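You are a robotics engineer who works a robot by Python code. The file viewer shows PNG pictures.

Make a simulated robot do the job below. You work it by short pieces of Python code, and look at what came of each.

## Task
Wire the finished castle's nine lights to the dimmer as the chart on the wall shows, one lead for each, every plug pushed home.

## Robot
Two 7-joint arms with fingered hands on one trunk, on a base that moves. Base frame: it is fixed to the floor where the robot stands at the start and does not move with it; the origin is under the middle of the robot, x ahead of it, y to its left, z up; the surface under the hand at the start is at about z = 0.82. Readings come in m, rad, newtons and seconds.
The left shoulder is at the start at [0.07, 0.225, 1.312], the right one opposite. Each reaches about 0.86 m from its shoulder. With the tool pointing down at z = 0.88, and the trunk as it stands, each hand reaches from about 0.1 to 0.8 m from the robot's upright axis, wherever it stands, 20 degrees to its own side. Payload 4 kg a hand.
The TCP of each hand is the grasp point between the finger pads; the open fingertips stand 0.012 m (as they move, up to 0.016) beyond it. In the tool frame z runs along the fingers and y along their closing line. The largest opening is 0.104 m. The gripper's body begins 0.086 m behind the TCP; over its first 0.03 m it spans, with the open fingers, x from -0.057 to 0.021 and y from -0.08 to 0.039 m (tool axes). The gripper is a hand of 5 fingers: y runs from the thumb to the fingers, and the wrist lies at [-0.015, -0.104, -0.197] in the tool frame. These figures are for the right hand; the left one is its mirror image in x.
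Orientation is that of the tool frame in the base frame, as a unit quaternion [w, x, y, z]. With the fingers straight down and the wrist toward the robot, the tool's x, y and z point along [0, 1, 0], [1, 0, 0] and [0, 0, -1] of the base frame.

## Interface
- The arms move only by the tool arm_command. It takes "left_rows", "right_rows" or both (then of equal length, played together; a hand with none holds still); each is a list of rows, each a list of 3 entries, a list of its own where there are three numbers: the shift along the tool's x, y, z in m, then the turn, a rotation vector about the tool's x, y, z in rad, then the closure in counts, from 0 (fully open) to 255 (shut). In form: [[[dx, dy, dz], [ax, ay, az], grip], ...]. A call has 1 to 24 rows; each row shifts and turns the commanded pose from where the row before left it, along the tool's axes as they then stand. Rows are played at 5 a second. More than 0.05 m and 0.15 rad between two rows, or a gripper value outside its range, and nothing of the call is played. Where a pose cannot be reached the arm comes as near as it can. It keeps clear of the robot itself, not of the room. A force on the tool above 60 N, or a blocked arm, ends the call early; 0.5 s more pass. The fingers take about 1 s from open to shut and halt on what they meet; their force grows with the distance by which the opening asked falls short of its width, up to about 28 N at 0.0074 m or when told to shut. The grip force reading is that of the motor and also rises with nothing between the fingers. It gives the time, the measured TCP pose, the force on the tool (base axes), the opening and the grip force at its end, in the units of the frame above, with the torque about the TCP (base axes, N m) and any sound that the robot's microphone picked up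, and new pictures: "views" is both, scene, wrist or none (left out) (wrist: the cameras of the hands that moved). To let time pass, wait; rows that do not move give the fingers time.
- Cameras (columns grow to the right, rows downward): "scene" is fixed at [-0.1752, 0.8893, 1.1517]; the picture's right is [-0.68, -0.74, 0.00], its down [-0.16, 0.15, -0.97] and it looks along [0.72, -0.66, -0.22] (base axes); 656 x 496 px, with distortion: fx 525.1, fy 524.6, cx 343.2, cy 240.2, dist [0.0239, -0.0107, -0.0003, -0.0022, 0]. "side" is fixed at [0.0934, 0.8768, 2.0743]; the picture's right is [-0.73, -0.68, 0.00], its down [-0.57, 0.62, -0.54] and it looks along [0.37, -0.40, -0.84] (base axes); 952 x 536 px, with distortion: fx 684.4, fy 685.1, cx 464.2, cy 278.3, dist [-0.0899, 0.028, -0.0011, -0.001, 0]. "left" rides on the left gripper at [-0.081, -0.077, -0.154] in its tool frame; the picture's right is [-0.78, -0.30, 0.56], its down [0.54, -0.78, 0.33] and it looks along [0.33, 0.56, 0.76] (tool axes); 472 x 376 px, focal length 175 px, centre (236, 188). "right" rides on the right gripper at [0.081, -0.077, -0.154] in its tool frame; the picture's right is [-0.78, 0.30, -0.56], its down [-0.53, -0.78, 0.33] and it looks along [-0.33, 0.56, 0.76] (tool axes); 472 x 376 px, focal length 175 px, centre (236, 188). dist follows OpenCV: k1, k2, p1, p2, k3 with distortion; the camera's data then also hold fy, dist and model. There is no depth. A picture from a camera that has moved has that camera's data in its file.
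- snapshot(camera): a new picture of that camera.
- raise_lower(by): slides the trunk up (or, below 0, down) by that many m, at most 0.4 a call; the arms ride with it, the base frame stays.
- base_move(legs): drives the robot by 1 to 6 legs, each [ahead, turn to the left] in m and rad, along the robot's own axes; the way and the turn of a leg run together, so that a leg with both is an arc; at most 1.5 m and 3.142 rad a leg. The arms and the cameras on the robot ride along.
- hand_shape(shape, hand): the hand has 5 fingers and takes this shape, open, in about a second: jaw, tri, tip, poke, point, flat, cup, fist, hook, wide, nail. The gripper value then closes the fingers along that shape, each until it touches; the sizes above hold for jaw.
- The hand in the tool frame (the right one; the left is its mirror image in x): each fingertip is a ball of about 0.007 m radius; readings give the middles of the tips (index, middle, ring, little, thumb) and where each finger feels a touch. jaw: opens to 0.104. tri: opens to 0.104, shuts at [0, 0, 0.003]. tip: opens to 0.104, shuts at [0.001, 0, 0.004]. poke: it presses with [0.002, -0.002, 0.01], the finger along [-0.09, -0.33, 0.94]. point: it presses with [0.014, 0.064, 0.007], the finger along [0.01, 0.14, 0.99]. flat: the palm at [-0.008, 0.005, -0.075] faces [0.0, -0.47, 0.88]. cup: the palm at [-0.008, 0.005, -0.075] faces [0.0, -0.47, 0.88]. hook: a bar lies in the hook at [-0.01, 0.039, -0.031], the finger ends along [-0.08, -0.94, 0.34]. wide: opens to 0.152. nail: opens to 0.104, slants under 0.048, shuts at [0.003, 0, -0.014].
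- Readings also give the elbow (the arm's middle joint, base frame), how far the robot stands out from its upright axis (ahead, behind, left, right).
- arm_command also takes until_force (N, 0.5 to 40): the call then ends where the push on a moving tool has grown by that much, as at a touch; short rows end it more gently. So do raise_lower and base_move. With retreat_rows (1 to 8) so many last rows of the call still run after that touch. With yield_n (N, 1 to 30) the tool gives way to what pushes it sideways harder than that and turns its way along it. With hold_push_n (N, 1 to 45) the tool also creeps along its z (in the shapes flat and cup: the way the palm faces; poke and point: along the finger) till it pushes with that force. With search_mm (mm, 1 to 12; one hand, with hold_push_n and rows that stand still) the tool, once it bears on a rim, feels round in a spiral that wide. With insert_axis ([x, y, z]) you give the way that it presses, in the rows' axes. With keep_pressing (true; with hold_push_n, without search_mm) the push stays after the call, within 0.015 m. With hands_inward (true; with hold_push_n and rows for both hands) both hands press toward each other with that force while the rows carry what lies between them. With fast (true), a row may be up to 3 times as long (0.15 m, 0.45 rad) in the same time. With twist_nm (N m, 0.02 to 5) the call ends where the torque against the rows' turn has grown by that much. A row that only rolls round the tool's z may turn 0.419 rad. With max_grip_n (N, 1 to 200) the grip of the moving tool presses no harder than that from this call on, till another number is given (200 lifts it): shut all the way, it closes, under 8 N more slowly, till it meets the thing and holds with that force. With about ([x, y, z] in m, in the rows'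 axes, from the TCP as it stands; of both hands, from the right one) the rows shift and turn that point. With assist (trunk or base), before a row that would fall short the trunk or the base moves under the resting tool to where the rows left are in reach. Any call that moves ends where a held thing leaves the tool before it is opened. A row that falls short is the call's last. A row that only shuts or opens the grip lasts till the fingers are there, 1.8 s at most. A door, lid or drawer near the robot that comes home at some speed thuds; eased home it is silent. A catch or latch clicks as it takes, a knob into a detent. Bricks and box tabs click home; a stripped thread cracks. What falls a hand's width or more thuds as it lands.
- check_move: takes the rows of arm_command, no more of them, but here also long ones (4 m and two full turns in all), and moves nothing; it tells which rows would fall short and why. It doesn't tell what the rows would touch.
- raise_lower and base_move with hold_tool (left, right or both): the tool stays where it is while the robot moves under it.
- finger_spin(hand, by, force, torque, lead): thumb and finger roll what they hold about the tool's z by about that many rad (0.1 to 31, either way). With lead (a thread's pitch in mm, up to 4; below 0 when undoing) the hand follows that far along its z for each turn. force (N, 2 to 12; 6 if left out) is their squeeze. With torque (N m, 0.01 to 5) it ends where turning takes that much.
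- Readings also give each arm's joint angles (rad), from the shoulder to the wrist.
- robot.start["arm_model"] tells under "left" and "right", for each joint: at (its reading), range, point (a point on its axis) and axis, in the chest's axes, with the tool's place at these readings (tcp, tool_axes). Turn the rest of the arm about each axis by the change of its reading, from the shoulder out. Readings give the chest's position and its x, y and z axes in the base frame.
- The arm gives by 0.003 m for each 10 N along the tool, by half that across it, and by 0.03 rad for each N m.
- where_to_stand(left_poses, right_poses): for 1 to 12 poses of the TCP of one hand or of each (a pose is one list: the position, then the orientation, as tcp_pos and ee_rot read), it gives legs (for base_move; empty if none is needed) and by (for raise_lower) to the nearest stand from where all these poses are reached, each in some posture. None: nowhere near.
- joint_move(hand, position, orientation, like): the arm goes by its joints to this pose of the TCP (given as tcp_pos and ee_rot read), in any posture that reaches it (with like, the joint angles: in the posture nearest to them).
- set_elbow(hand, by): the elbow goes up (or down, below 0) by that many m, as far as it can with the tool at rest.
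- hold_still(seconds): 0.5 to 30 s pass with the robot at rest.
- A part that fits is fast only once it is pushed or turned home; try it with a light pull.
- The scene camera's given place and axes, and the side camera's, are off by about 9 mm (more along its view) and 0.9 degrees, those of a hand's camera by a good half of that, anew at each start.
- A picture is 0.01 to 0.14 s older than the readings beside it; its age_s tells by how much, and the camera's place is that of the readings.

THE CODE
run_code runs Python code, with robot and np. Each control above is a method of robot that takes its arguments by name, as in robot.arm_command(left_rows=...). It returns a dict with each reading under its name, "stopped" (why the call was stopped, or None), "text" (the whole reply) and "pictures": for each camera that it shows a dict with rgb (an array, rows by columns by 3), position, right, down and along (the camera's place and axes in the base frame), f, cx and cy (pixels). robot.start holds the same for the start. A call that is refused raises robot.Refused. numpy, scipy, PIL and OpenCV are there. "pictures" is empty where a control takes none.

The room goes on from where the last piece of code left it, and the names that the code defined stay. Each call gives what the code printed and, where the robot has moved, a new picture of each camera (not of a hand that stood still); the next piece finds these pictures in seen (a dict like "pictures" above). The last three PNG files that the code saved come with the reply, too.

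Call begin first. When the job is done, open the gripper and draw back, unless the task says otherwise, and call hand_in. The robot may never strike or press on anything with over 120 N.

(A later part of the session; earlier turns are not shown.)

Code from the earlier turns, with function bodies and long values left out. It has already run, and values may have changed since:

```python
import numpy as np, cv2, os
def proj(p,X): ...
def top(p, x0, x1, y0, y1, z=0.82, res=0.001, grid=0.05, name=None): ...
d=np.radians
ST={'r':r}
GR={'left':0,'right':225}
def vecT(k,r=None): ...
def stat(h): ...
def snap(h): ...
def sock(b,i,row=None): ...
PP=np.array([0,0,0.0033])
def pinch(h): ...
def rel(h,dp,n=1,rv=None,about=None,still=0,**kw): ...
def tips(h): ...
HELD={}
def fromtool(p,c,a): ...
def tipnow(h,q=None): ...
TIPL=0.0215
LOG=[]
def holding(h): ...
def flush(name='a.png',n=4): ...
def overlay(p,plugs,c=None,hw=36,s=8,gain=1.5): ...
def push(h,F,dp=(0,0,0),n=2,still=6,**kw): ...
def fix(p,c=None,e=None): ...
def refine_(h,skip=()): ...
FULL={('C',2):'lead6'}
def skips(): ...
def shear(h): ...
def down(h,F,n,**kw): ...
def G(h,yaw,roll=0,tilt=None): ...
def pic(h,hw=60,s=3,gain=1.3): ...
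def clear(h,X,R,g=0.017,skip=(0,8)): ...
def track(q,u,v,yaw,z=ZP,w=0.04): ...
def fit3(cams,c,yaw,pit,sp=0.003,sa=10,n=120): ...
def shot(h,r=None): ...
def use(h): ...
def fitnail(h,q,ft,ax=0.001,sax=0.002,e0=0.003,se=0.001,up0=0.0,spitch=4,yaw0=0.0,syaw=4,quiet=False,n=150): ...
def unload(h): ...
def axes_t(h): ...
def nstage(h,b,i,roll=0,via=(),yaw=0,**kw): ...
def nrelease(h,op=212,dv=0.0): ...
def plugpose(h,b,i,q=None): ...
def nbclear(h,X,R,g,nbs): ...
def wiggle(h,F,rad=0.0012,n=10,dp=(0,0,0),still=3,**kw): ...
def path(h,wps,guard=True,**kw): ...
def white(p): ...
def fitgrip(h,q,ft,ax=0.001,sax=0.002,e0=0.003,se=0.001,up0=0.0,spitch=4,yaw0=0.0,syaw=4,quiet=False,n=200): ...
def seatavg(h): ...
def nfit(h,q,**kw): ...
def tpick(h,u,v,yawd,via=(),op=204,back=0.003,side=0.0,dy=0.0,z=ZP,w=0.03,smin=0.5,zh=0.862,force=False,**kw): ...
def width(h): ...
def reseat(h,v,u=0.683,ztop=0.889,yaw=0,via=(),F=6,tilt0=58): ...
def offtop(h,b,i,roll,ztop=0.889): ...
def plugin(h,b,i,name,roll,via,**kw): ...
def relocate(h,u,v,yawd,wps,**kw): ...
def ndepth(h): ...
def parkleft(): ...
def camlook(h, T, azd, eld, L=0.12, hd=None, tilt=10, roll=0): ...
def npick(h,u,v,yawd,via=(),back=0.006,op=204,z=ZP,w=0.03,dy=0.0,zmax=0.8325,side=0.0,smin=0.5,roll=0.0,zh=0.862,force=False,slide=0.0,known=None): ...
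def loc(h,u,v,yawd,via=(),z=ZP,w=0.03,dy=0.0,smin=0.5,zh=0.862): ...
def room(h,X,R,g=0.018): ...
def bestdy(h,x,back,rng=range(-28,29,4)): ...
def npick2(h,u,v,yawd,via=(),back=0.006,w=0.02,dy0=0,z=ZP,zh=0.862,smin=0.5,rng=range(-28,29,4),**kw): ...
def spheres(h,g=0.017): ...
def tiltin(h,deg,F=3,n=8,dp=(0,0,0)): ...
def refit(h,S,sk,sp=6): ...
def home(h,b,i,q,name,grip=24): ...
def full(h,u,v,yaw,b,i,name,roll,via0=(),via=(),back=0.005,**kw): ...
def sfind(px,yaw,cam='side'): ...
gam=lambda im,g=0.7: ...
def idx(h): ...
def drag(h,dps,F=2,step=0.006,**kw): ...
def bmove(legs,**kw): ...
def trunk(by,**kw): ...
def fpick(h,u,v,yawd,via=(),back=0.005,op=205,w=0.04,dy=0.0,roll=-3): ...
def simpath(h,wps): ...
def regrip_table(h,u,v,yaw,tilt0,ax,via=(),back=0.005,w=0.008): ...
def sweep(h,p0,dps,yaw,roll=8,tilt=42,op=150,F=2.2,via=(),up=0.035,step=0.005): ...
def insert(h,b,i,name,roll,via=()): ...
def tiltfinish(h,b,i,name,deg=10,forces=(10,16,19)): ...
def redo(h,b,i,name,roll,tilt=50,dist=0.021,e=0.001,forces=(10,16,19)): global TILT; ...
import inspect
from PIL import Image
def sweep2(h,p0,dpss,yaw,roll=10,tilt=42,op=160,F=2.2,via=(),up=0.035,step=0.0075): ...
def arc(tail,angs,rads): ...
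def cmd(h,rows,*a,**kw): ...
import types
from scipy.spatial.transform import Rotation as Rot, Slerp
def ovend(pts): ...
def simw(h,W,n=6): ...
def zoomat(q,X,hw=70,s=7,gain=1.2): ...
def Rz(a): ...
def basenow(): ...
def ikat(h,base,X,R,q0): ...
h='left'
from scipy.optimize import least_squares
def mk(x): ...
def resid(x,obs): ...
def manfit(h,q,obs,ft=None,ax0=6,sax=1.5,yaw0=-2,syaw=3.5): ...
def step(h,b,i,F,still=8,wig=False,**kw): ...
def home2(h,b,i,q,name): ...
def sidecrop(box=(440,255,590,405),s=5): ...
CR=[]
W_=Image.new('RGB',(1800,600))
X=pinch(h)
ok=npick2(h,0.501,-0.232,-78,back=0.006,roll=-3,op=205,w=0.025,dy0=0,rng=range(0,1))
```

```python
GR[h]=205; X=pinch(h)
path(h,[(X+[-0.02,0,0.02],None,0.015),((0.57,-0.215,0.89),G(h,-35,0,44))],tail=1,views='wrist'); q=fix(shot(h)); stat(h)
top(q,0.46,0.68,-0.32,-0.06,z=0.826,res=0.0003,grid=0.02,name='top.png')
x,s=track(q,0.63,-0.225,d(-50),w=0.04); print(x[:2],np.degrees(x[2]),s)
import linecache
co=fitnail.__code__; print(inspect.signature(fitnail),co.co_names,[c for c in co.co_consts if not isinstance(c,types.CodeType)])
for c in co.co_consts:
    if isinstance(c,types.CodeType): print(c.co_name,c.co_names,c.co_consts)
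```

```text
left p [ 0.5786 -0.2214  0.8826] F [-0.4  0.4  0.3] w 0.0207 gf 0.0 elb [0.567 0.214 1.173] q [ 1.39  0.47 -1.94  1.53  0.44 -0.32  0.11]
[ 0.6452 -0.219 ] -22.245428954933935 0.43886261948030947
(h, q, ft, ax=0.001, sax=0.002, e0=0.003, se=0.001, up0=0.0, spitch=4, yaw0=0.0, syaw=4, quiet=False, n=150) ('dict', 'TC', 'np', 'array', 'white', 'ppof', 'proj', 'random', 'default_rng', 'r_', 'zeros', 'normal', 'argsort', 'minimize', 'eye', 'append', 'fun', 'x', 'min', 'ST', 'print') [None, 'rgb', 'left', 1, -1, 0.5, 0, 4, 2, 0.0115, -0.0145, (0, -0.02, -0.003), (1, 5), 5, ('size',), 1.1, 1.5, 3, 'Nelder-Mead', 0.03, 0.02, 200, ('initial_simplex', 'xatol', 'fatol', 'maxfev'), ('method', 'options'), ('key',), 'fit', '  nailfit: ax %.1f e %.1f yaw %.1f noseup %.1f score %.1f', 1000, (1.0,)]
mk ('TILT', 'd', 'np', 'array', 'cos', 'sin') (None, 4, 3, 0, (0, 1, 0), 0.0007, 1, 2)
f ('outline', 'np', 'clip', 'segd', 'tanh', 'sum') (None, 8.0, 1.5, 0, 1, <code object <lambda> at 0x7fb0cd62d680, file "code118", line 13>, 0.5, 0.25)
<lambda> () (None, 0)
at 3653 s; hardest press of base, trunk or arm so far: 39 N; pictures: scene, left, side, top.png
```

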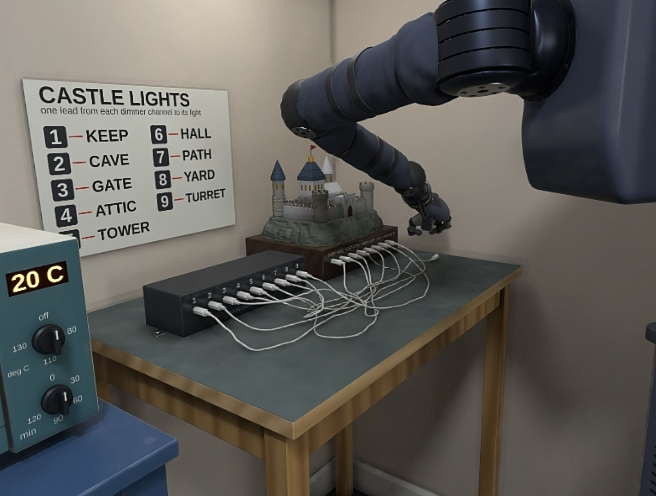

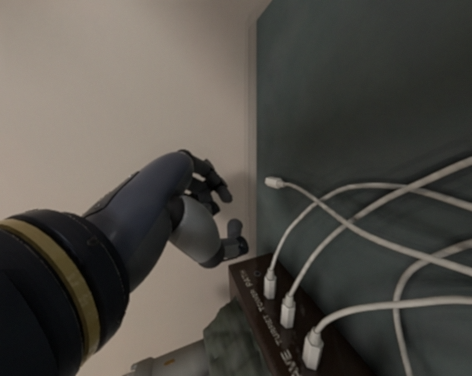

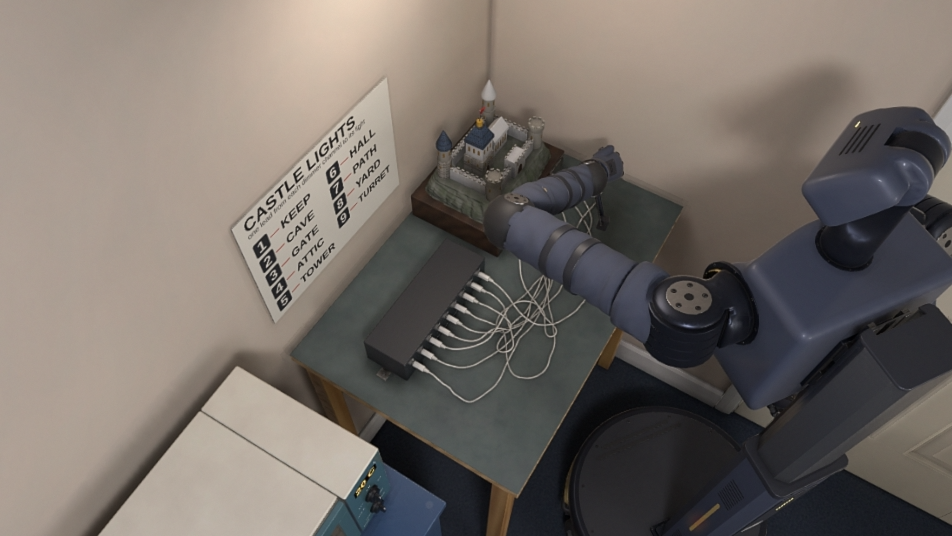

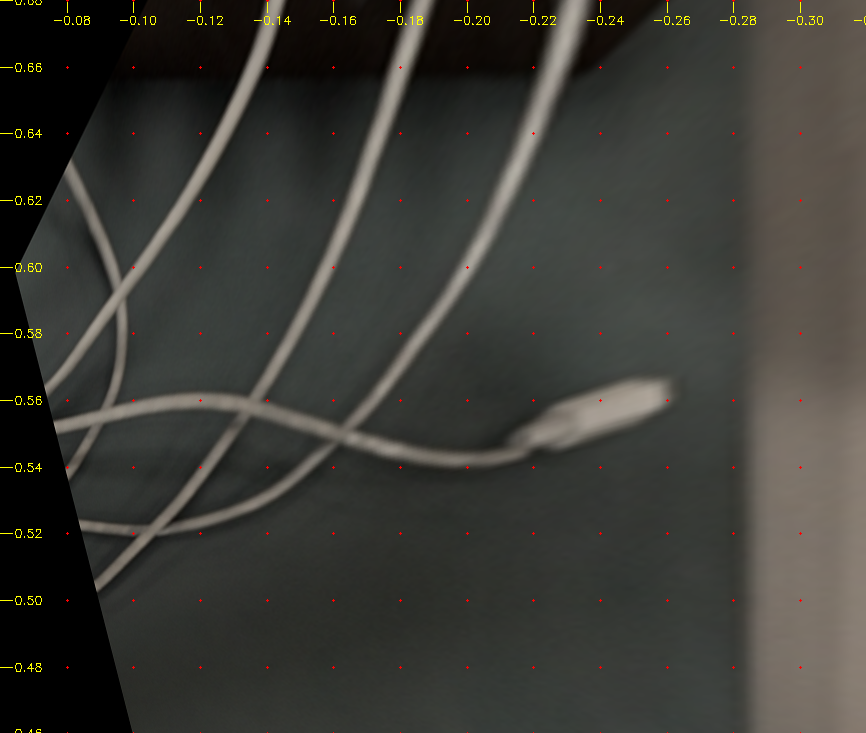

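```python
TILT=d(45); GR[h]=205
ok=npick2(h,0.555,-0.238,-68,back=0.006,roll=-3,op=205,w=0.02,dy0=0,rng=range(0,1))
print(ok,width(h)); stat(h)
if ok and width(h)>0.0058:
    q=nstage(h,'C',9,roll=20,via=[((0.575,-0.22,0.868),G(h,-25,8),0.03)],spitch=7,up0=6); ST['q']=q
    if q is not None:
        c_=proj(q,q['tp']+q['tR']@PP); M=np.array([[24,0,-(c_[0]-22)*24],[0,24,-(c_[1]-26)*24]],float)
        Image.fromarray(cv2.warpAffine(np.clip(q['rgb']*1.5,0,255).astype(np.uint8),M,(24*40,24*44),flags=cv2.INTER_LANCZOS4)).save('b.png'); FT=np.array(ST['r'][h+'_fingertips'])
stat(h); flush()
```

```text
t 3655.9 at [ 0.5497 -0.2351] -82.0 0.78
t 3656.9 at [ 0.5502 -0.2353] -81.8 0.8
  dy 0 room 0.7
STOPPED left stopped in row 5 (left hand): the force on the tool changed by as much as was asked; the commanded pose now lies on the row's line, as far along as the tool got
  touch [ 0.5499 -0.2298  0.8285]
  tips [-0.0035  0.0179 -0.0134 -0.0029 -0.018  -0.0149] w 0.0208 gf 0.0 touch [None, None, None, None, [-0.0082, -0.0151, -0.0084]] F [ 0.5 -0.6  3.4]
  tips [-0.0042  0.01   -0.0139 -0.0019 -0.0132 -0.0167] w 0.0077 gf 5.9 touch [[-0.0041, 0.006, -0.0111], None, None, None, [-0.0034, -0.0065, -0.0107]] F [-0.  -0.6  4. ]
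  z 0.8282 depth 0.004399999999999999
  tips [-0.003   0.009  -0.0134 -0.0023 -0.0129 -0.0152] w 0.0069 gf 5.5 touch [[-0.0026, 0.0045, -0.0118], None, None, None, [-0.0024, -0.0068, -0.0134]] F [-0.2 -0.6 -0.9]
True 0.0069
left p [ 0.5522 -0.2404  0.8314] F [-0.2 -0.6 -0.9] w 0.0069 gf 5.5 elb [0.534 0.138 1.145] q [ 1.32  0.22 -2.1   0.8  -0.05  0.88  0.26]
  tips [-0.0035  0.0094 -0.0128 -0.0024 -0.0135 -0.0152] w 0.006 gf 5.7 touch [[-0.0032, 0.0036, -0.0108], None, None, None, [-0.002, -0.0077, -0.0114]] F [-0.6  0.7  0.5]
no rings
  nailfit: ax 4.6 e 2.2 yaw -2.8 noseup 10.8 score 26.9
t 3666.9 tip-sock [-10.7  -0.7   5. ]
no rings
  nailfit: ax 4.9 e 2.3 yaw -2.6 noseup 10.6 score 24.9
t 3667.7 tip-sock [-4.7 -0.4 -1.2] axis [ 1.    -0.003 -0.003]
  tips [-0.0035  0.0094 -0.0128 -0.0024 -0.0135 -0.0152] w 0.006 gf 5.5 touch [[-0.0033, 0.0041, -0.011], None, None, None, [-0.002, -0.0065, -0.0114]] F [-0.1  0.4  0.1]
left p [ 0.6391 -0.2123  0.851 ] F [-0.1  0.4  0.1] w 0.006 gf 5.5 elb [0.529 0.116 1.184] q [ 1.45  0.15 -2.    1.1   1.04 -0.81  0.05]
at 3668 s; hardest press of base, trunk or arm so far: 39 N; pictures: scene, left, side, b.png, a.png
```

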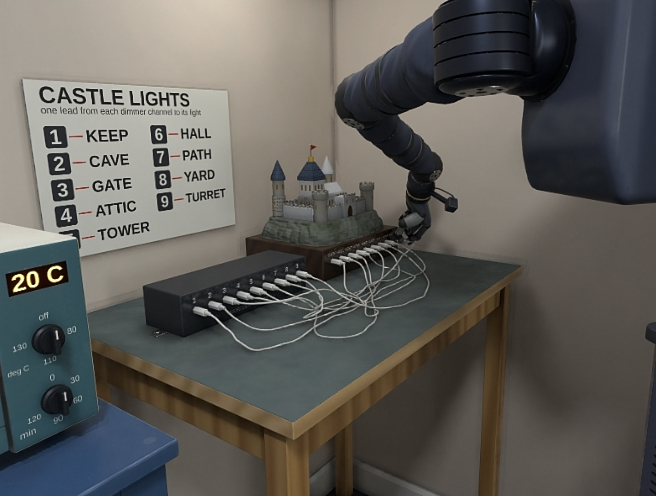

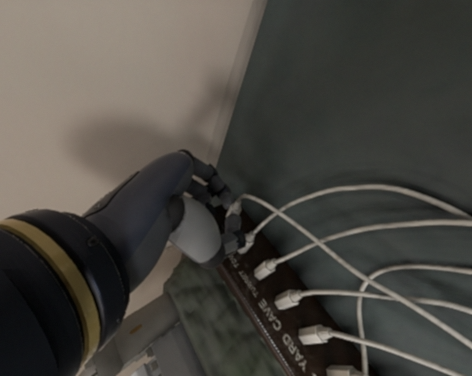

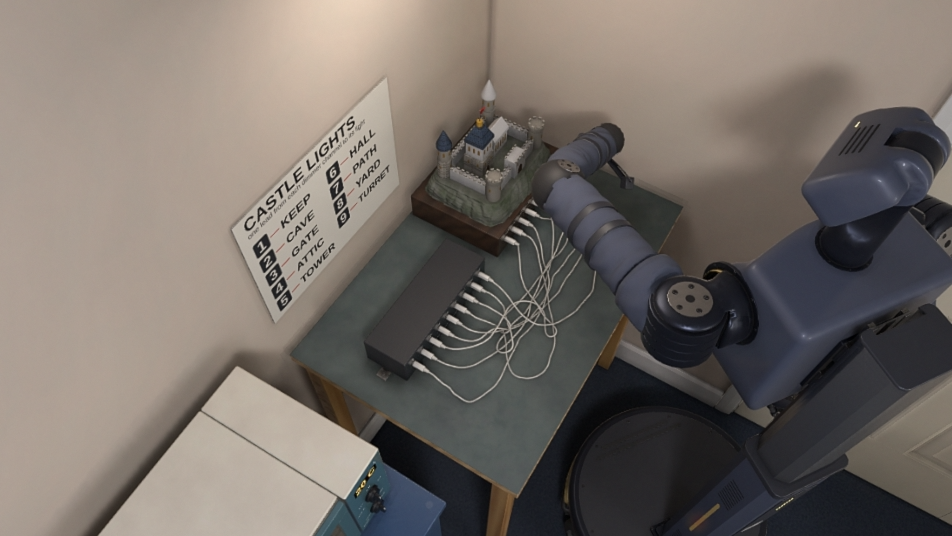

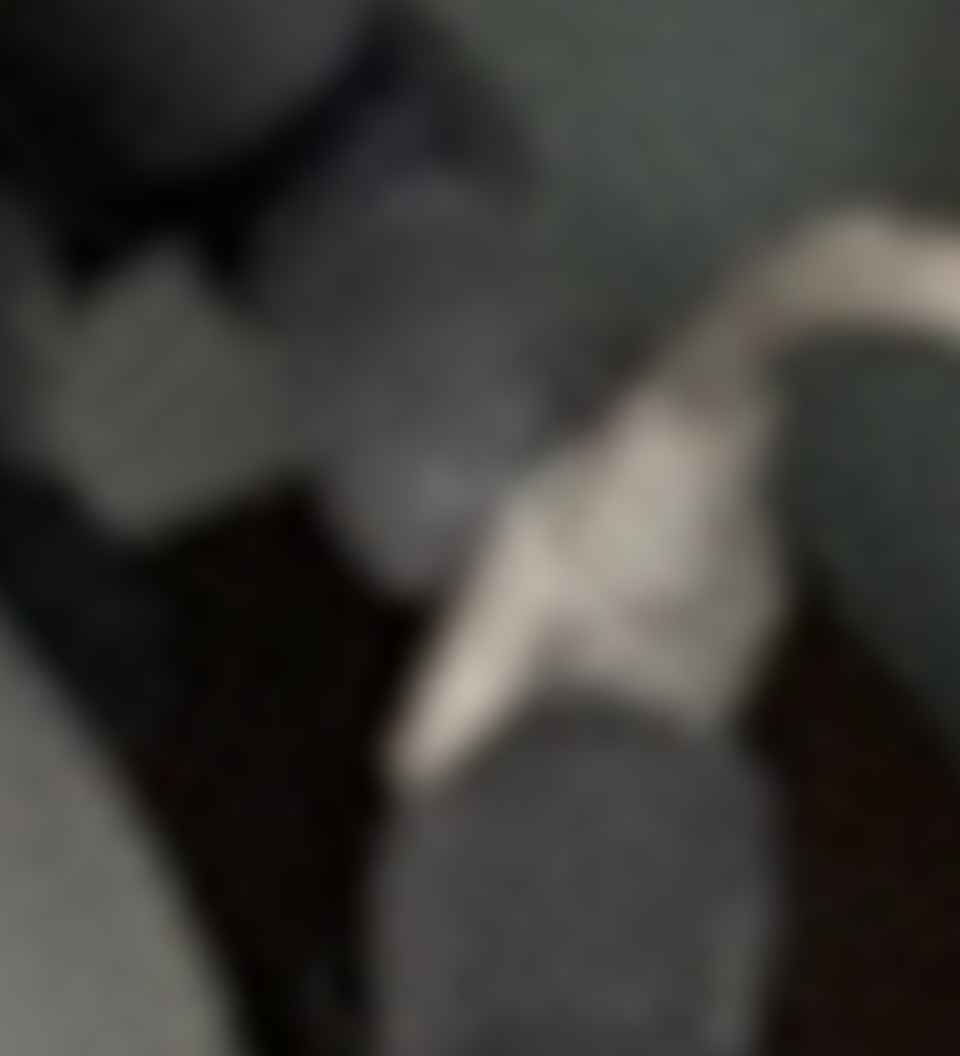

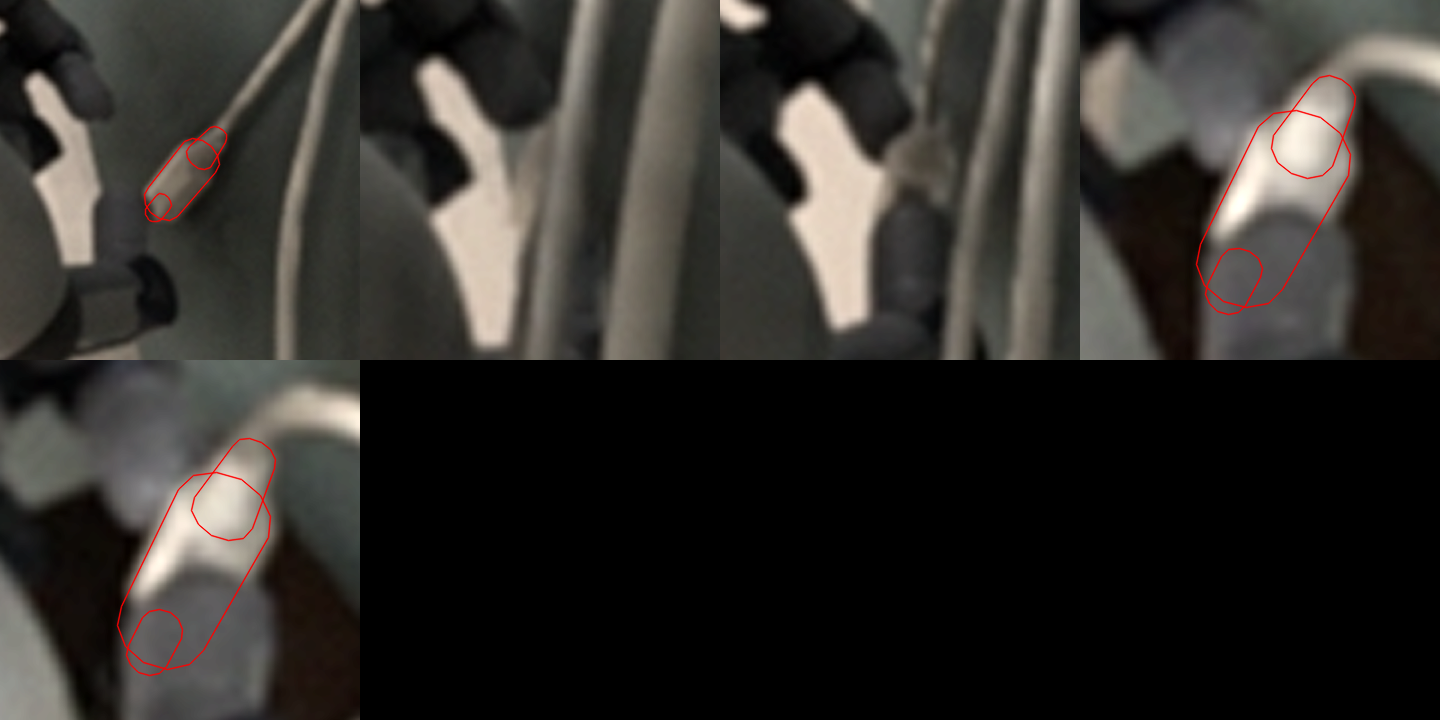

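```python
def manfit2(h,q,ft,org,LR,LF,RR,RF,TE,ax0=5.5,yaw0=-1,syaw=4):
    mid=(ft[0]+ft[4])/2; a0_,dn_=axes_t(h); lat=np.cross(dn_,a0_); o=lambda p: org+np.array(p)/24.
    def mk(x):
        ax,e,yaw,up,la=x; a=a0_*np.cos(d(yaw))*np.cos(d(up))+lat*np.sin(d(yaw))*np.cos(d(up))-dn_*np.sin(d(up))
        return mid+dn_*e/1000+lat*la/1000+a*ax/1000,a
    def resid(x):
        c,a=mk(x); C=q['tp']+q['tR']@c; A_=q['tR']@a; los=C-np.array(q['position']); n=np.cross(A_,los); n/=np.linalg.norm(n)
        if proj(q,C+n*0.005)[0]>proj(q,C)[0]: n=-n
        lr=proj(q,C-A_*0.0123+n*0.0056); lf=proj(q,C+A_*0.0123+n*0.0056); rr=proj(q,C-A_*0.0123-n*0.0056); rf=proj(q,C+A_*0.0123-n*0.0056); te=proj(q,C-A_*0.0228)
        t=(lf-lr)/np.linalg.norm(lf-lr); m=np.array([-t[1],t[0]])
        return np.r_[(np.linalg.norm(lf-lr)-np.linalg.norm(o(LF)-o(LR)))/0.8,(lr-o(LR))@m/0.4,(lf-o(LF))@m/0.4,((lr+rr)/2-(o(LR)+o(RR))/2)@t/0.7,(lf-o(LF))@t/1.0,(rr-o(RR))@m/0.5,(rr-o(RF))@m/0.6,(te-o(TE))/0.8,x[4]/0.7,(x[1]-2)/1.5,(x[0]-ax0)/1.5,(x[2]-yaw0)/syaw]
    s_=least_squares(resid,[5,2,0,5,0]); print('man',np.round(s_.x,1),np.round(s_.fun,1)); return mk(s_.x)
q=ST['q']; S=sock('C',9); org=np.array([c_[0]-22,c_[1]-26]); H0=HELD[h]
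H1=manfit2(h,q,FT,org,(512,490),(395,775),(790,590),(735,730),(715,385))
for H_ in (H0,H1):
    HELD[h]=H_; print(np.round((tipnow(h,q)-S)*1000,1),np.round(q['tR']@H_[1],3)); LOG.append(overlay(q,[fromtool(q,*H_)],c=c_,hw=20,s=9,gain=2))
print(clear(h,S-[0.016,0,-0.001],q['tR'],0.0115)); flush()
```

```text
man [ 4.2  2.5 -0.3  7.   0.1] [ 0.6 -1.4 -0.6  0.  -0.2  1.4  1.6  0.2  0.7  0.2  0.3 -0.9  0.2]
[-4.7 -0.4 -1.2] [ 1.    -0.003 -0.003]
[-6.1 -0.7 -3.3] [ 0.997 -0.019 -0.076]
(0.0035, 'castle', 17)
at 3668 s; hardest press of base, trunk or arm so far: 39 N; pictures: a.png
```

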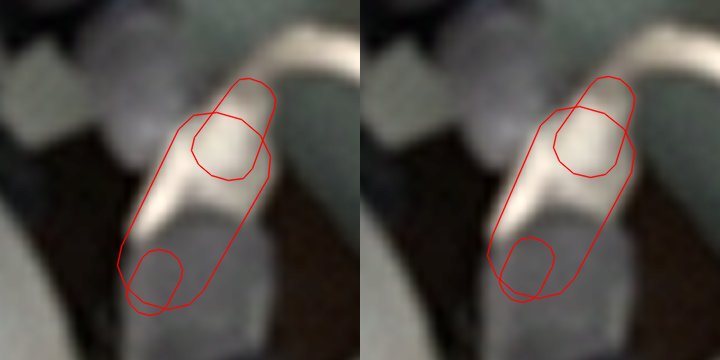

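```python
a_=0.3*H0[1]+0.7*H1[1]; HELD[h]=(0.3*H0[0]+0.7*H1[0],a_/np.linalg.norm(a_))
def home3(h,b,i,q,name):
    S=sock(b,i); sk=skips()+[(b,i)]; e=tipnow(h,q)-S
    for k in range(3):
        rel(h,(max(-0.0025-e[0],0.0002)*0.8,-e[1]*0.75,-e[2]*0.75),n=1,still=2,views='wrist'); q=refine_(h,sk); e=tipnow(h,q)-S; print('  pre',np.round(e*1000,1))
        if np.hypot(e[1],e[2])<0.0009: break
    LOG.append(overlay(q,[fromtool(q,*HELD[h])],c=proj(q,q['tp']+q['tR']@PP),hw=20,s=9,gain=2))
    for F in (2.0,4,10,16,19):
        if F==2.0: r=push(h,F,(0,-e[1]*0.6,-e[2]*0.6+1e-5),n=1,still=7,max_grip_n=8)
        else:
            f=vecT(h+'_mean force') if h+'_mean force' in ST['r'] else vecT(h+'_wrist_force'); dp=np.clip(np.array([0,f[1],f[2]])*0.00025,-0.001,0.001)
            if F==4: r=wiggle(h,F,0.0012,8,dp,still=3)
            else: r=push(h,F,dp,n=1,still=8,max_grip_n=24)
        if not holding(h): print('LOST'); return False,q
        q=refine_(h,sk); e=tipnow(h,q)-S; pn=q['tp']+q['tR']@PP-S
        print('t',ST['r']['clock'],'F',F,'rigid',np.round(e*1000,1),'pinch',np.round(pn*1000,1)); ff,s=plugpose(h,b,i,q)
        if 'snap' in str(r.get('heard')): FULL[(b,i)]=name; return True,q
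        t=r[h+'_touch']
        if any(t[j] is not None for j in (1,2,3)): print('OTHER FINGER TOUCHES'); return False,q
        if F==4 and e[0]<0.0035: print('NOT IN'); return False,q
        if F<=4 and s<0.42: print('PIVOTED?'); return False,q
        if abs(shear(h))>0.009: print('SHIFTED'); return False,q
        if pn[0]>-0.0095: print('FINGERS AT FACE'); return False,q
    return False,q
sn,q=home3(h,'C',9,ST['q'],'lead2'); ST['q']=q; print(sn)
if sn: nrelease(h); plugpose(h,'C',9)
elif holding(h): unload(h)
stat(h); flush()
```

```text
pre [-3.9  1.3  0.8]
  pre [-3.  -0.   1.1]
  pre [-2.7 -0.1  0.1]
  tips [-0.0035  0.0094 -0.0128 -0.0024 -0.0126 -0.0153] w 0.0052 gf 3.2 touch [[-0.0029, 0.0041, -0.0112], None, None, None, [-0.0008, -0.008, -0.0102]] F [-1.7  1.3  0.8]
  mean F [-0.6696  0.3835  0.19  ]
t 3671.6 F 2.0 rigid [ 3.3 -0.1  0.3] pinch [-22.   -2.2   3.6]
C 9 front face -5.6 mm yaw -0.5 pitch 0.3 score 0.65
STOPPED left stopped in row 10 (left hand): the held thing left the tool; the commanded pose is now the measured one
  tips [-0.0052  0.0032 -0.0149 -0.003  -0.008  -0.0155] w 0.0 gf 8.4 touch [None, None, [0.0347, 0.0185, -0.0297], None, None] F [-1.2 -0.6 -0.2]
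LOST
False
left p [ 0.6513 -0.2097  0.8547] F [-1.2 -0.6 -0.2] w 0.0 gf 8.4 elb [0.534 0.116 1.184] q [ 1.44  0.15 -2.    1.06  1.06 -0.8   0.  ]
at 3674 s; hardest press of base, trunk or arm so far: 39 N; pictures: scene, left, side, a.png
```

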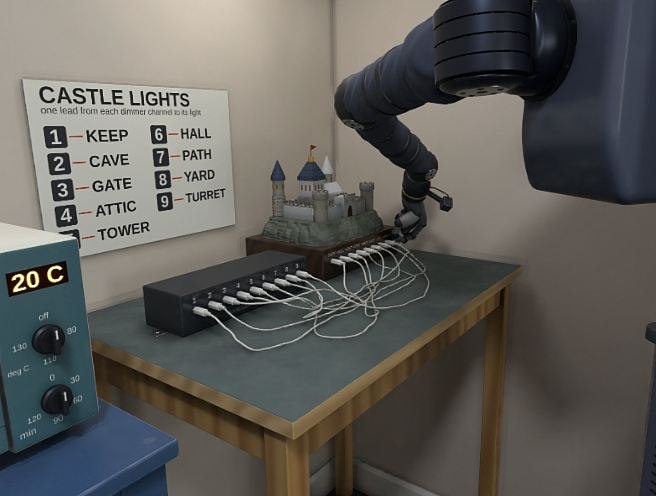

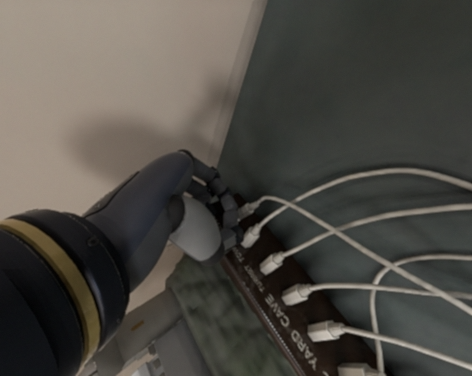

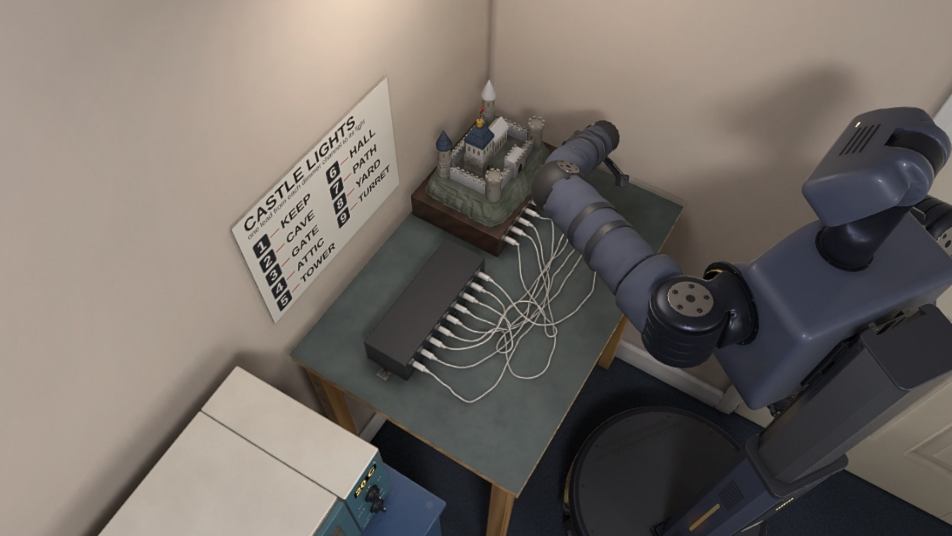

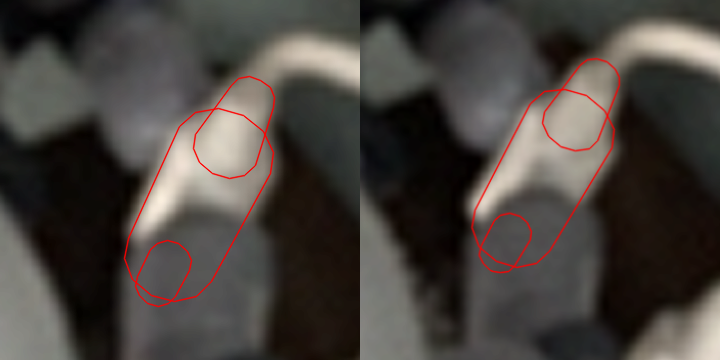

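```python
q=fix(snap(h)); c_=proj(q,S-[0.015,0,0]); M=np.array([[16,0,-(c_[0]-28)*16],[0,16,-(c_[1]-30)*16]],float)
Image.fromarray(cv2.warpAffine(np.clip(q['rgb']*1.8,0,255).astype(np.uint8),M,(16*70,16*64),flags=cv2.INTER_LANCZOS4)).save('b.png')
print((proj(q,S)-(c_-[28,30]))*16, [(proj(q,S+np.array(o))-(c_-[28,30]))*16 for o in ((-0.03,0,0),(-0.03,0,-0.015),(-0.03,0.01,0))], pinch(h)-S)
```

```text
[385.826  598.9591] [array([517.2617, 347.4799]), array([681.6697, 272.6959]), array([612.3469, 464.2553])] [-0.02   -0.001   0.0036]
at 3674 s; hardest press of base, trunk or arm so far: 39 N; pictures: b.png
```

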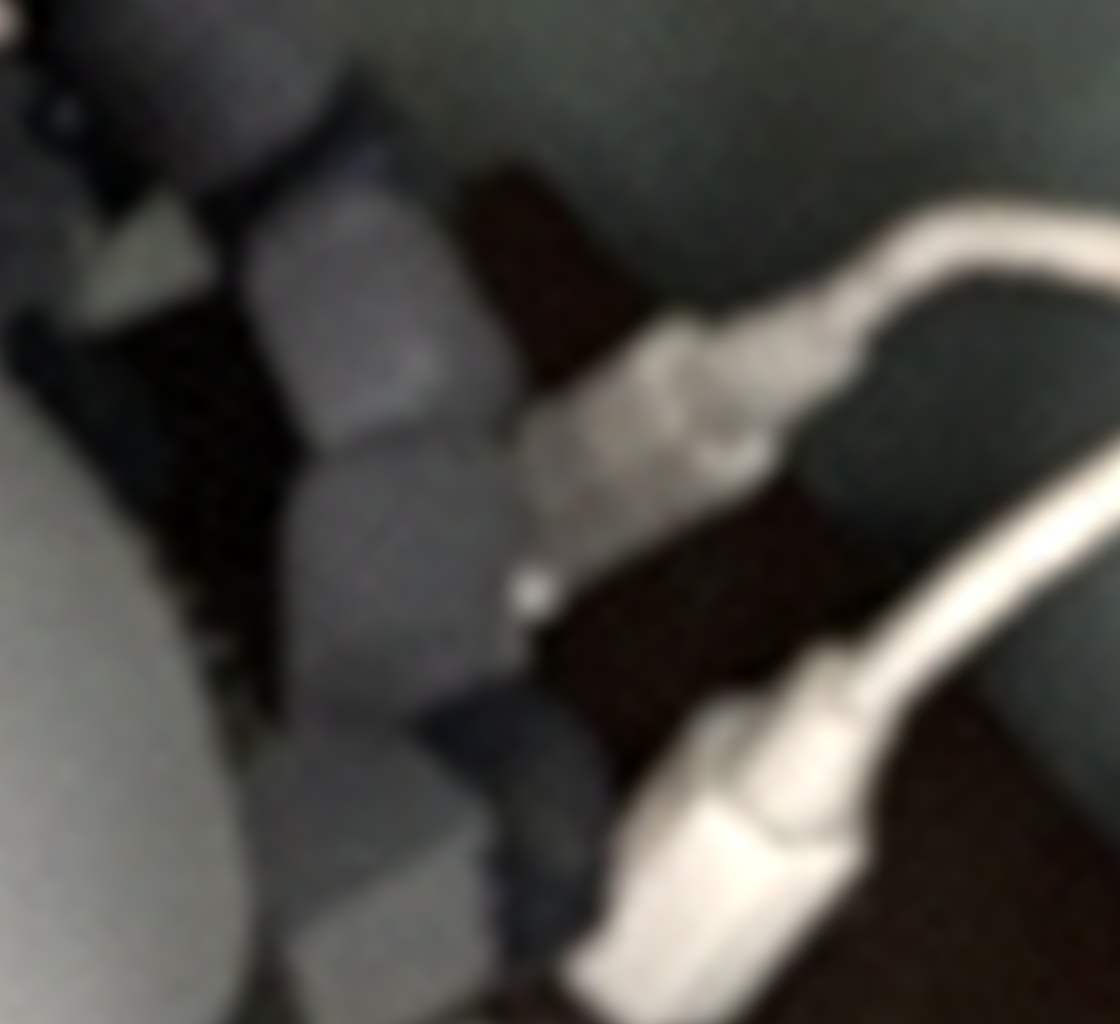

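```python
X=pinch(h); GR[h]=235
path(h,[(X+[-0.004,0,0.012],None,0.006),(X+[-0.03,0,0.035],G(h,-5,12,44),0.02)],tail=1,views='wrist',ok=True); qa=fix(shot(h)); GR[h]=205
path(h,[((0.58,-0.225,0.89),G(h,-35,0,44))],tail=1,views='wrist'); q=fix(shot(h)); stat(h)
zoomat(qa,S-[0.015,0,0.005],hw=40,s=10,gain=1.6).save('a.png')
top(q,0.46,0.68,-0.32,-0.06,z=0.826,res=0.0003,grid=0.02,name='top.png')
```

```text
left p [ 0.5904 -0.2307  0.8815] F [-0.8 -0.  -0.2] w 0.0196 gf 0.0 elb [0.566 0.196 1.19 ] q [ 1.45  0.42 -2.03  1.46  0.4  -0.25  0.24]
at 3677 s; hardest press of base, trunk or arm so far: 39 N; pictures: scene, left, side, a.png, top.png
```

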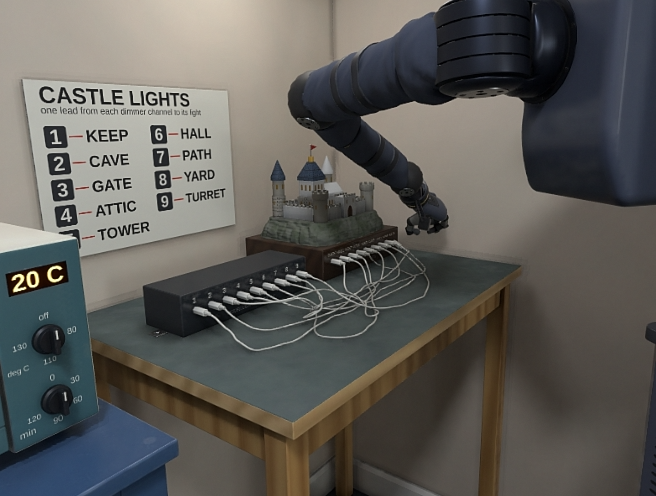

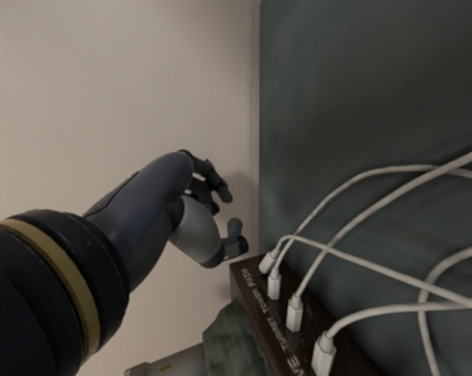

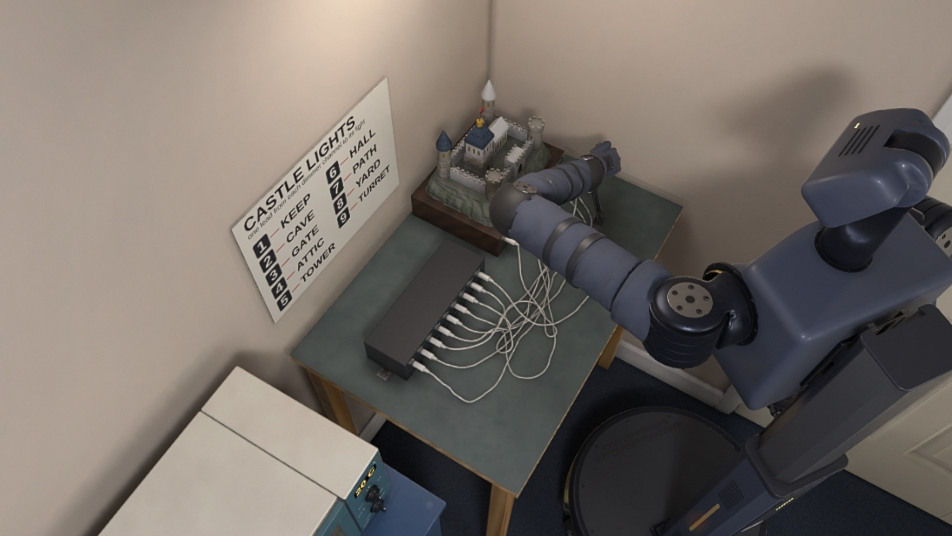

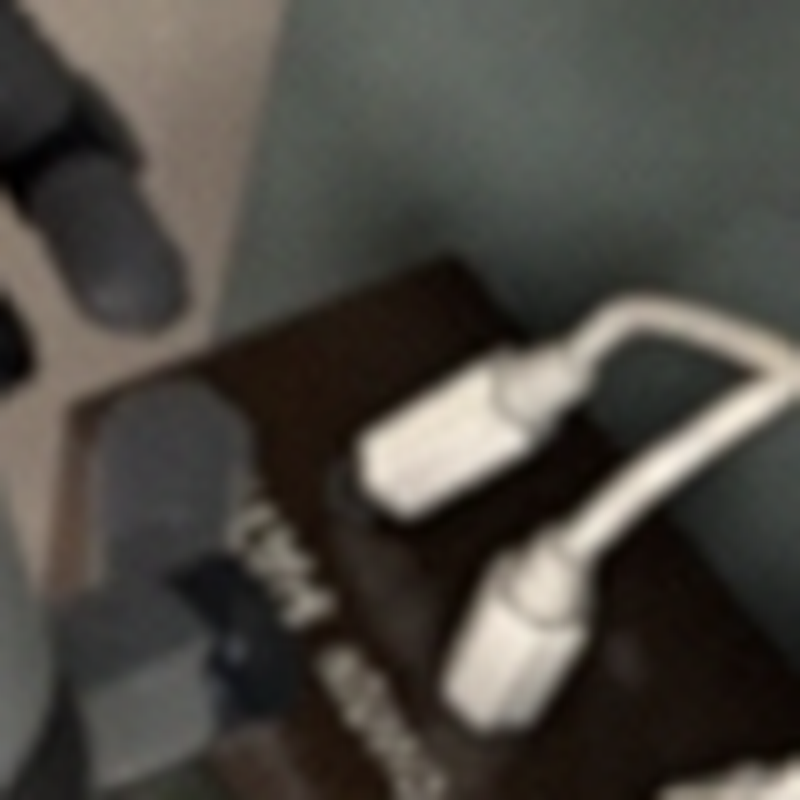

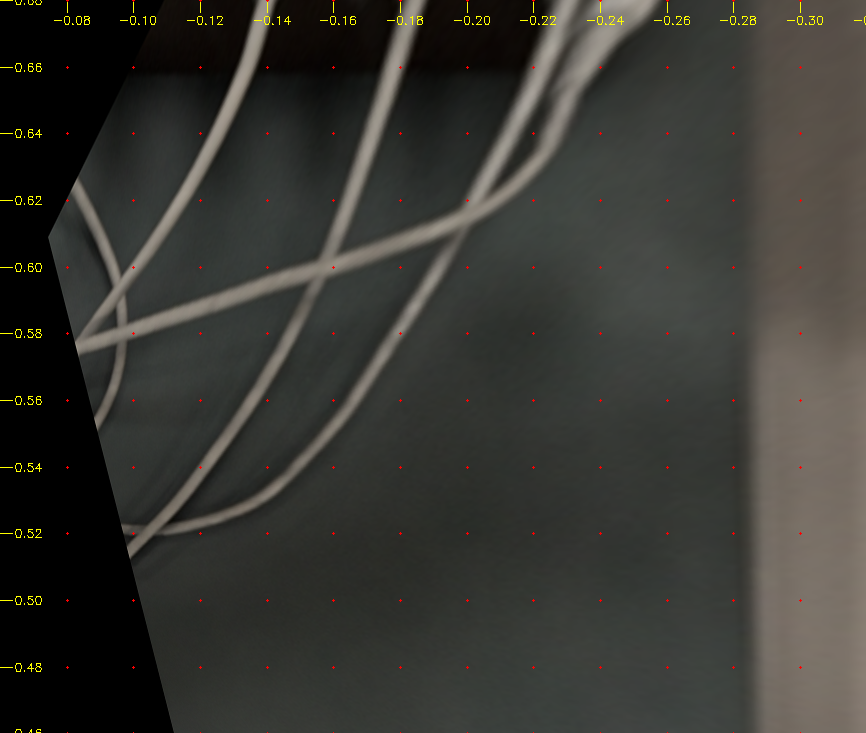

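```python
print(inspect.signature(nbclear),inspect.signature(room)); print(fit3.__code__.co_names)
o=fit3([qa,q],S+np.array([-0.0155,0.004,-0.008]),d(-15),d(28)); print(o)
```

```text
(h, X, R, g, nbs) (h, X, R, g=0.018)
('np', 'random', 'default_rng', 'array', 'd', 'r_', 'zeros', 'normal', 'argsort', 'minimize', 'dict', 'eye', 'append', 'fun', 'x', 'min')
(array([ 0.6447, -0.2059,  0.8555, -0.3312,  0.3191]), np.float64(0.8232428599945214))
at 3677 s; hardest press of base, trunk or arm so far: 39 N; pictures: none, as the robot has not moved
```

```python
C3=o[0][:3]; yw,pt=o[0][3:]; A3=np.array([np.cos(yw)*np.cos(pt),np.sin(yw)*np.cos(pt),np.sin(pt)]); print('centre',np.round((C3-S)*1000,1),'tip',np.round((C3+A3*TIPL-S)*1000,1))
LOG.clear()
for qq in (qa,q): LOG.append(overlay(qq,[(C3,A3)],hw=30,s=6,gain=1.3))
flush()
def segdist(p,a,b):
    t=np.clip((p-a)@(b-a)/((b-a)@(b-a)),0,1); return np.linalg.norm(p-a-t*(b-a))
def nb(h,X,R,g):
    sp=spheres(h,g); P=X+(R@(sp[:,:3]-PP).T).T; S8=sock('C',8)
    dd=[min(segdist(p,S8-[0.0246-0.004,0,0],S8)-0.0058,segdist(p,S8-[0.035,0,0],S8)-0.0035)-r for p,r in zip(P,sp[:,3])]; k=int(np.argmin(dd)); return round(dd[k]*1000,1),k
for back in (0.005,0.008):
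  for yaw in (-19,-10,0):
    for roll in (20,28,36):
      for tilt in (50,60):
        R=G(h,yaw,roll,tilt); X=C3-A3*back
        print(back,yaw,roll,tilt,'open',nb(h,X,R,0.0165),clear(h,X,R,0.0165),'shut',nb(h,X,R,0.0115))
```

```text
centre [-16.6   5.4  -5.4] tip [ 2.7 -1.3  1.3]
0.005 -19 20 50 open (np.float64(-4.4), 9) (0.0029, 'castle', 9) shut (np.float64(-8.4), 9)
0.005 -19 20 60 open (np.float64(-4.5), 9) (0.0034, 'castle', 9) shut (np.float64(-8.7), 9)
0.005 -19 28 50 open (np.float64(-2.9), 8) (0.0038, 'castle', 9) shut (np.float64(-5.4), 9)
0.005 -19 28 60 open (np.float64(-3.0), 8) (0.0042, 'castle', 9) shut (np.float64(-5.9), 9)
0.005 -19 36 50 open (np.float64(-1.3), 8) (0.0048, 'castle', 9) shut (np.float64(-2.0), 9)
0.005 -19 36 60 open (np.float64(-1.4), 8) (0.0052, 'castle', 9) shut (np.float64(-2.6), 9)
0.005 -10 20 50 open (np.float64(-4.5), 8) (0.0081, 'castle', 9) shut (np.float64(-8.1), 9)
0.005 -10 20 60 open (np.float64(-4.5), 8) (0.0086, 'castle', 9) shut (np.float64(-8.4), 9)
0.005 -10 28 50 open (np.float64(-3.4), 8) (0.0085, 'castle', 9) shut (np.float64(-5.3), 9)
0.005 -10 28 60 open (np.float64(-3.5), 8) (0.009, 'castle', 9) shut (np.float64(-5.8), 9)
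0.005 -10 36 50 open (np.float64(-1.8), 8) (0.009, 'castle', 9) shut (np.float64(-2.0), 9)
0.005 -10 36 60 open (np.float64(-1.8), 8) (0.0095, 'castle', 9) shut (np.float64(-2.6), 9)
0.005 0 20 50 open (np.float64(-4.6), 8) (0.0129, 'castle', 6) shut (np.float64(-7.2), 9)
0.005 0 20 60 open (np.float64(-4.6), 8) (0.0132, 'castle', 8) shut (np.float64(-7.3), 9)
0.005 0 28 50 open (np.float64(-3.5), 8) (0.0131, 'castle', 8) shut (np.float64(-4.6), 9)
0.005 0 28 60 open (np.float64(-3.5), 8) (0.0132, 'castle', 8) shut (np.float64(-4.9), 9)
0.005 0 36 50 open (np.float64(-1.9), 8) (0.0131, 'castle', 8) shut (np.float64(-1.5), 9)
0.005 0 36 60 open (np.float64(-1.9), 8) (0.0132, 'castle', 8) shut (np.float64(-1.8), 9)
0.008 -19 20 50 open (np.float64(-4.7), 8) (0.0056, 'castle', 9) shut (np.float64(-8.7), 9)
0.008 -19 20 60 open (np.float64(-4.8), 8) (0.0061, 'castle', 9) shut (np.float64(-8.9), 9)
0.008 -19 28 50 open (np.float64(-3.9), 8) (0.0064, 'castle', 9) shut (np.float64(-6.1), 9)
0.008 -19 28 60 open (np.float64(-4.0), 8) (0.0069, 'castle', 9) shut (np.float64(-6.6), 9)
0.008 -19 36 50 open (np.float64(-2.4), 8) (0.0075, 'castle', 9) shut (np.float64(-3.0), 9)
0.008 -19 36 60 open (np.float64(-2.5), 8) (0.0079, 'castle', 9) shut (np.float64(-3.5), 9)
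0.008 -10 20 50 open (np.float64(-5.2), 8) (0.0107, 'castle', 9) shut (np.float64(-8.1), 9)
0.008 -10 20 60 open (np.float64(-5.2), 8) (0.0113, 'castle', 9) shut (np.float64(-8.2), 9)
0.008 -10 28 50 open (np.float64(-4.3), 8) (0.0112, 'castle', 9) shut (np.float64(-5.8), 9)
0.008 -10 28 60 open (np.float64(-4.4), 8) (0.0117, 'castle', 9) shut (np.float64(-6.1), 9)
0.008 -10 36 50 open (np.float64(-2.8), 8) (0.0117, 'castle', 9) shut (np.float64(-2.7), 9)
0.008 -10 36 60 open (np.float64(-2.9), 8) (0.0122, 'castle', 9) shut (np.float64(-3.1), 9)
0.008 0 20 50 open (np.float64(-4.7), 8) (0.0143, 'castle', 7) shut (np.float64(-6.1), 9)
0.008 0 20 60 open (np.float64(-4.7), 8) (0.0159, 'castle', 8) shut (np.float64(-6.5), 9)
0.008 0 28 50 open (np.float64(-3.9), 8) (0.0158, 'castle', 8) shut (np.float64(-4.1), 9)
0.008 0 28 60 open (np.float64(-3.9), 8) (0.0159, 'castle', 8) shut (np.float64(-4.2), 9)
0.008 0 36 50 open (np.float64(-2.5), 8) (0.0158, 'castle', 8) shut (np.float64(-1.4), 9)
0.008 0 36 60 open (np.float64(-2.5), 8) (0.0159, 'castle', 8) shut (np.float64(-1.6), 9)
at 3677 s; hardest press of base, trunk or arm so far: 39 N; pictures: a.png
```

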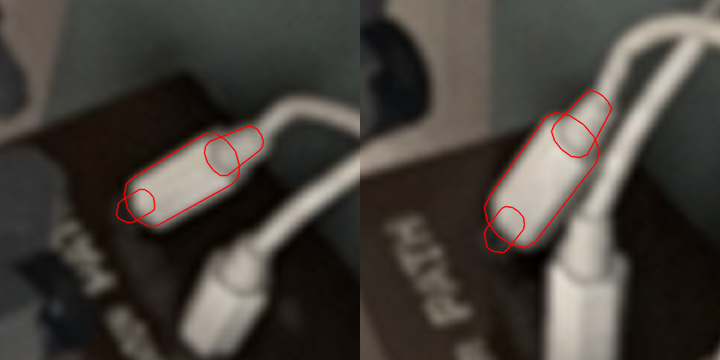

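```python
def rotto(a,b,f=1.0):
    ax=np.cross(a,b); an=np.arcsin(np.linalg.norm(ax)); return Rot.from_rotvec(ax/np.linalg.norm(ax)*an*f).as_matrix()
EU=np.array([1.,0,0]); CAMT=np.array([-0.081,-0.077,-0.154])
for roll in (34,40,46):
    Rf=G(h,0,roll,48); Ri=rotto(EU,A3,0.8)@Rf; X=C3-A3*0.006+Ri[:,1]*0.002
    sp=spheres(h,0.0165); P=X+(Ri@(sp[:,:3]-PP).T).T
    print(roll,'open',nb(h,X,Ri,0.0165),clear(h,X,Ri,0.0165),'shut',nb(h,X,Ri,0.0115),'minv %.3f minz %.3f'%((P[:,1]-sp[:,3]).min(),(P[:,2]-sp[:,3]).min()),'cam',np.round(X+Ri@(CAMT-PP),3))
    Xf=S-[0.0175,0,0]; P=Xf+(Rf@(sp[:,:3]-PP).T).T
    print('   final',nb(h,Xf,Rf,0.0115),clear(h,Xf,Rf,0.0115),'minv %.3f'%((P[:,1]-sp[:,3]).min()))
    simw(h,[(X+[-0.01,-0.01,0.03],Ri),(X,Ri),(Xf,Rf)])
```

```text
34 open (np.float64(-1.3), 9) (0.0133, 'castle', 8) shut (np.float64(-4.3), 9) minv -0.273 minz 0.824 cam [ 0.486 -0.122  0.884]
   final (np.float64(5.4), 9) (0.0095, 'castle', 8) minv -0.287
0 [ 1.5   0.02 -2.2   1.26  0.62 -1.06  0.1 ] 0.0 elb [0.51 0.08 1.2 ] wr [ 0.46 -0.17  1.02] oven 0.44
1 [ 1.45  0.03 -2.23  1.21  0.57 -1.02  0.13] 0.0 elb [0.51 0.08 1.18] wr [ 0.47 -0.16  0.99] oven 0.48
2 [ 1.43 -0.01 -2.05  0.98  0.96 -1.03 -0.07] 0.0 elb [0.5  0.07 1.18] wr [ 0.51 -0.2   1.04] oven 0.48
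40 open (np.float64(-0.1), 8) (0.0139, 'castle', 8) shut (np.float64(-1.7), 9) minv -0.278 minz 0.821 cam [ 0.483 -0.129  0.888]
   final (np.float64(8.5), 9) (0.0095, 'castle', 8) minv -0.291
0 [ 1.51 -0.05 -2.25  1.18  0.74 -1.09  0.01] 0.0 elb [0.49 0.06 1.2 ] wr [ 0.45 -0.19  1.02] oven 0.44
1 [ 1.45 -0.05 -2.28  1.13  0.69 -1.05  0.04] 0.0 elb [0.49 0.07 1.18] wr [ 0.46 -0.18  0.99] oven 0.48
2 [ 1.42 -0.08 -2.08  0.85  1.06 -1.08 -0.21] 0.0 elb [0.48 0.05 1.17] wr [ 0.51 -0.22  1.04] oven 0.48
46 open (np.float64(1.1), 8) (0.0142, 'castle', 0) shut (np.float64(0.9), 9) minv -0.282 minz 0.817 cam [ 0.48  -0.137  0.89 ]
   final (np.float64(11.4), 9) (0.0095, 'castle', 8) minv -0.295
0 [ 1.5  -0.12 -2.28  1.08  0.85 -1.13 -0.09] 0.0 elb [0.48 0.05 1.2 ] wr [ 0.45 -0.21  1.02] oven 0.45
1 [ 1.44 -0.12 -2.31  1.03  0.81 -1.08 -0.07] 0.0 elb [0.48 0.05 1.18] wr [ 0.46 -0.2   0.99] oven 0.48
2 [ 1.4  -0.17 -2.11  0.69  1.15 -1.12 -0.35] 0.0 elb [0.46 0.04 1.17] wr [ 0.51 -0.24  1.04] oven 0.48
at 3677 s; hardest press of base, trunk or arm so far: 39 N; pictures: none, as the robot has not moved
```

```python
out=[]
for roll in range(24,46,3):
  for tilt in range(40,72,4):
    for yaw in range(-32,5,4):
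      R=G(h,yaw,roll,tilt); mis=np.degrees(np.arcsin(R[:,1]@A3))
      if abs(mis)>7: continue
      a0_,dn_=axes_t(h); dnw=np.cross(A3,R[:,1]); dnw*=-np.sign(dnw[2])/np.linalg.norm(dnw)
      X=C3-A3*0.006+R[:,1]*0.002-dnw*0.0008
      sp=spheres(h,0.0165); P=X+(R@(sp[:,:3]-PP).T).T; mz=((P[:,2]-sp[:,3]).min()-0.821)*1000
      a,b=nb(h,X,R,0.0165)[0],nb(h,X,R,0.0115)[0]; Rf=rotto(A3,EU)@R; cf=clear(h,S-[0.0175,0,0],Rf,0.0115)[0]*1000
      out.append((min(a+1,b+2.5,mz-1,cf),roll,tilt,yaw,round(mis,1),a,b,round(mz,1),round(cf,1)))
out.sort(reverse=True)
for o_ in out[:8]: print(np.round(o_,1))
```

```text
[  1.   39.   52.  -12.   -6.2   0.3  -1.5   2.3   1.9]
[ 0.9 36.  64.   4.   6.6 -0.1 -1.5  3.   1.6]
[ 0.9 39.  56.  -8.  -3.3  0.2 -1.6  2.   2.6]
[ 0.9 36.  68.   4.   6.6 -0.1 -1.6  2.6  4.5]
[  0.7  39.   56.  -12.   -6.2   0.3  -1.8   2.    4.6]
[ 0.6 39.  60.  -8.  -3.3  0.2 -1.8  1.6  5.4]
[ 0.6 39.  60.  -4.  -0.4  0.2 -1.4  1.6  3.3]
[ 0.6 39.  60.   0.   2.4  0.3 -0.9  1.6  1.2]
at 3677 s; hardest press of base, trunk or arm so far: 39 N; pictures: none, as the robot has not moved
```

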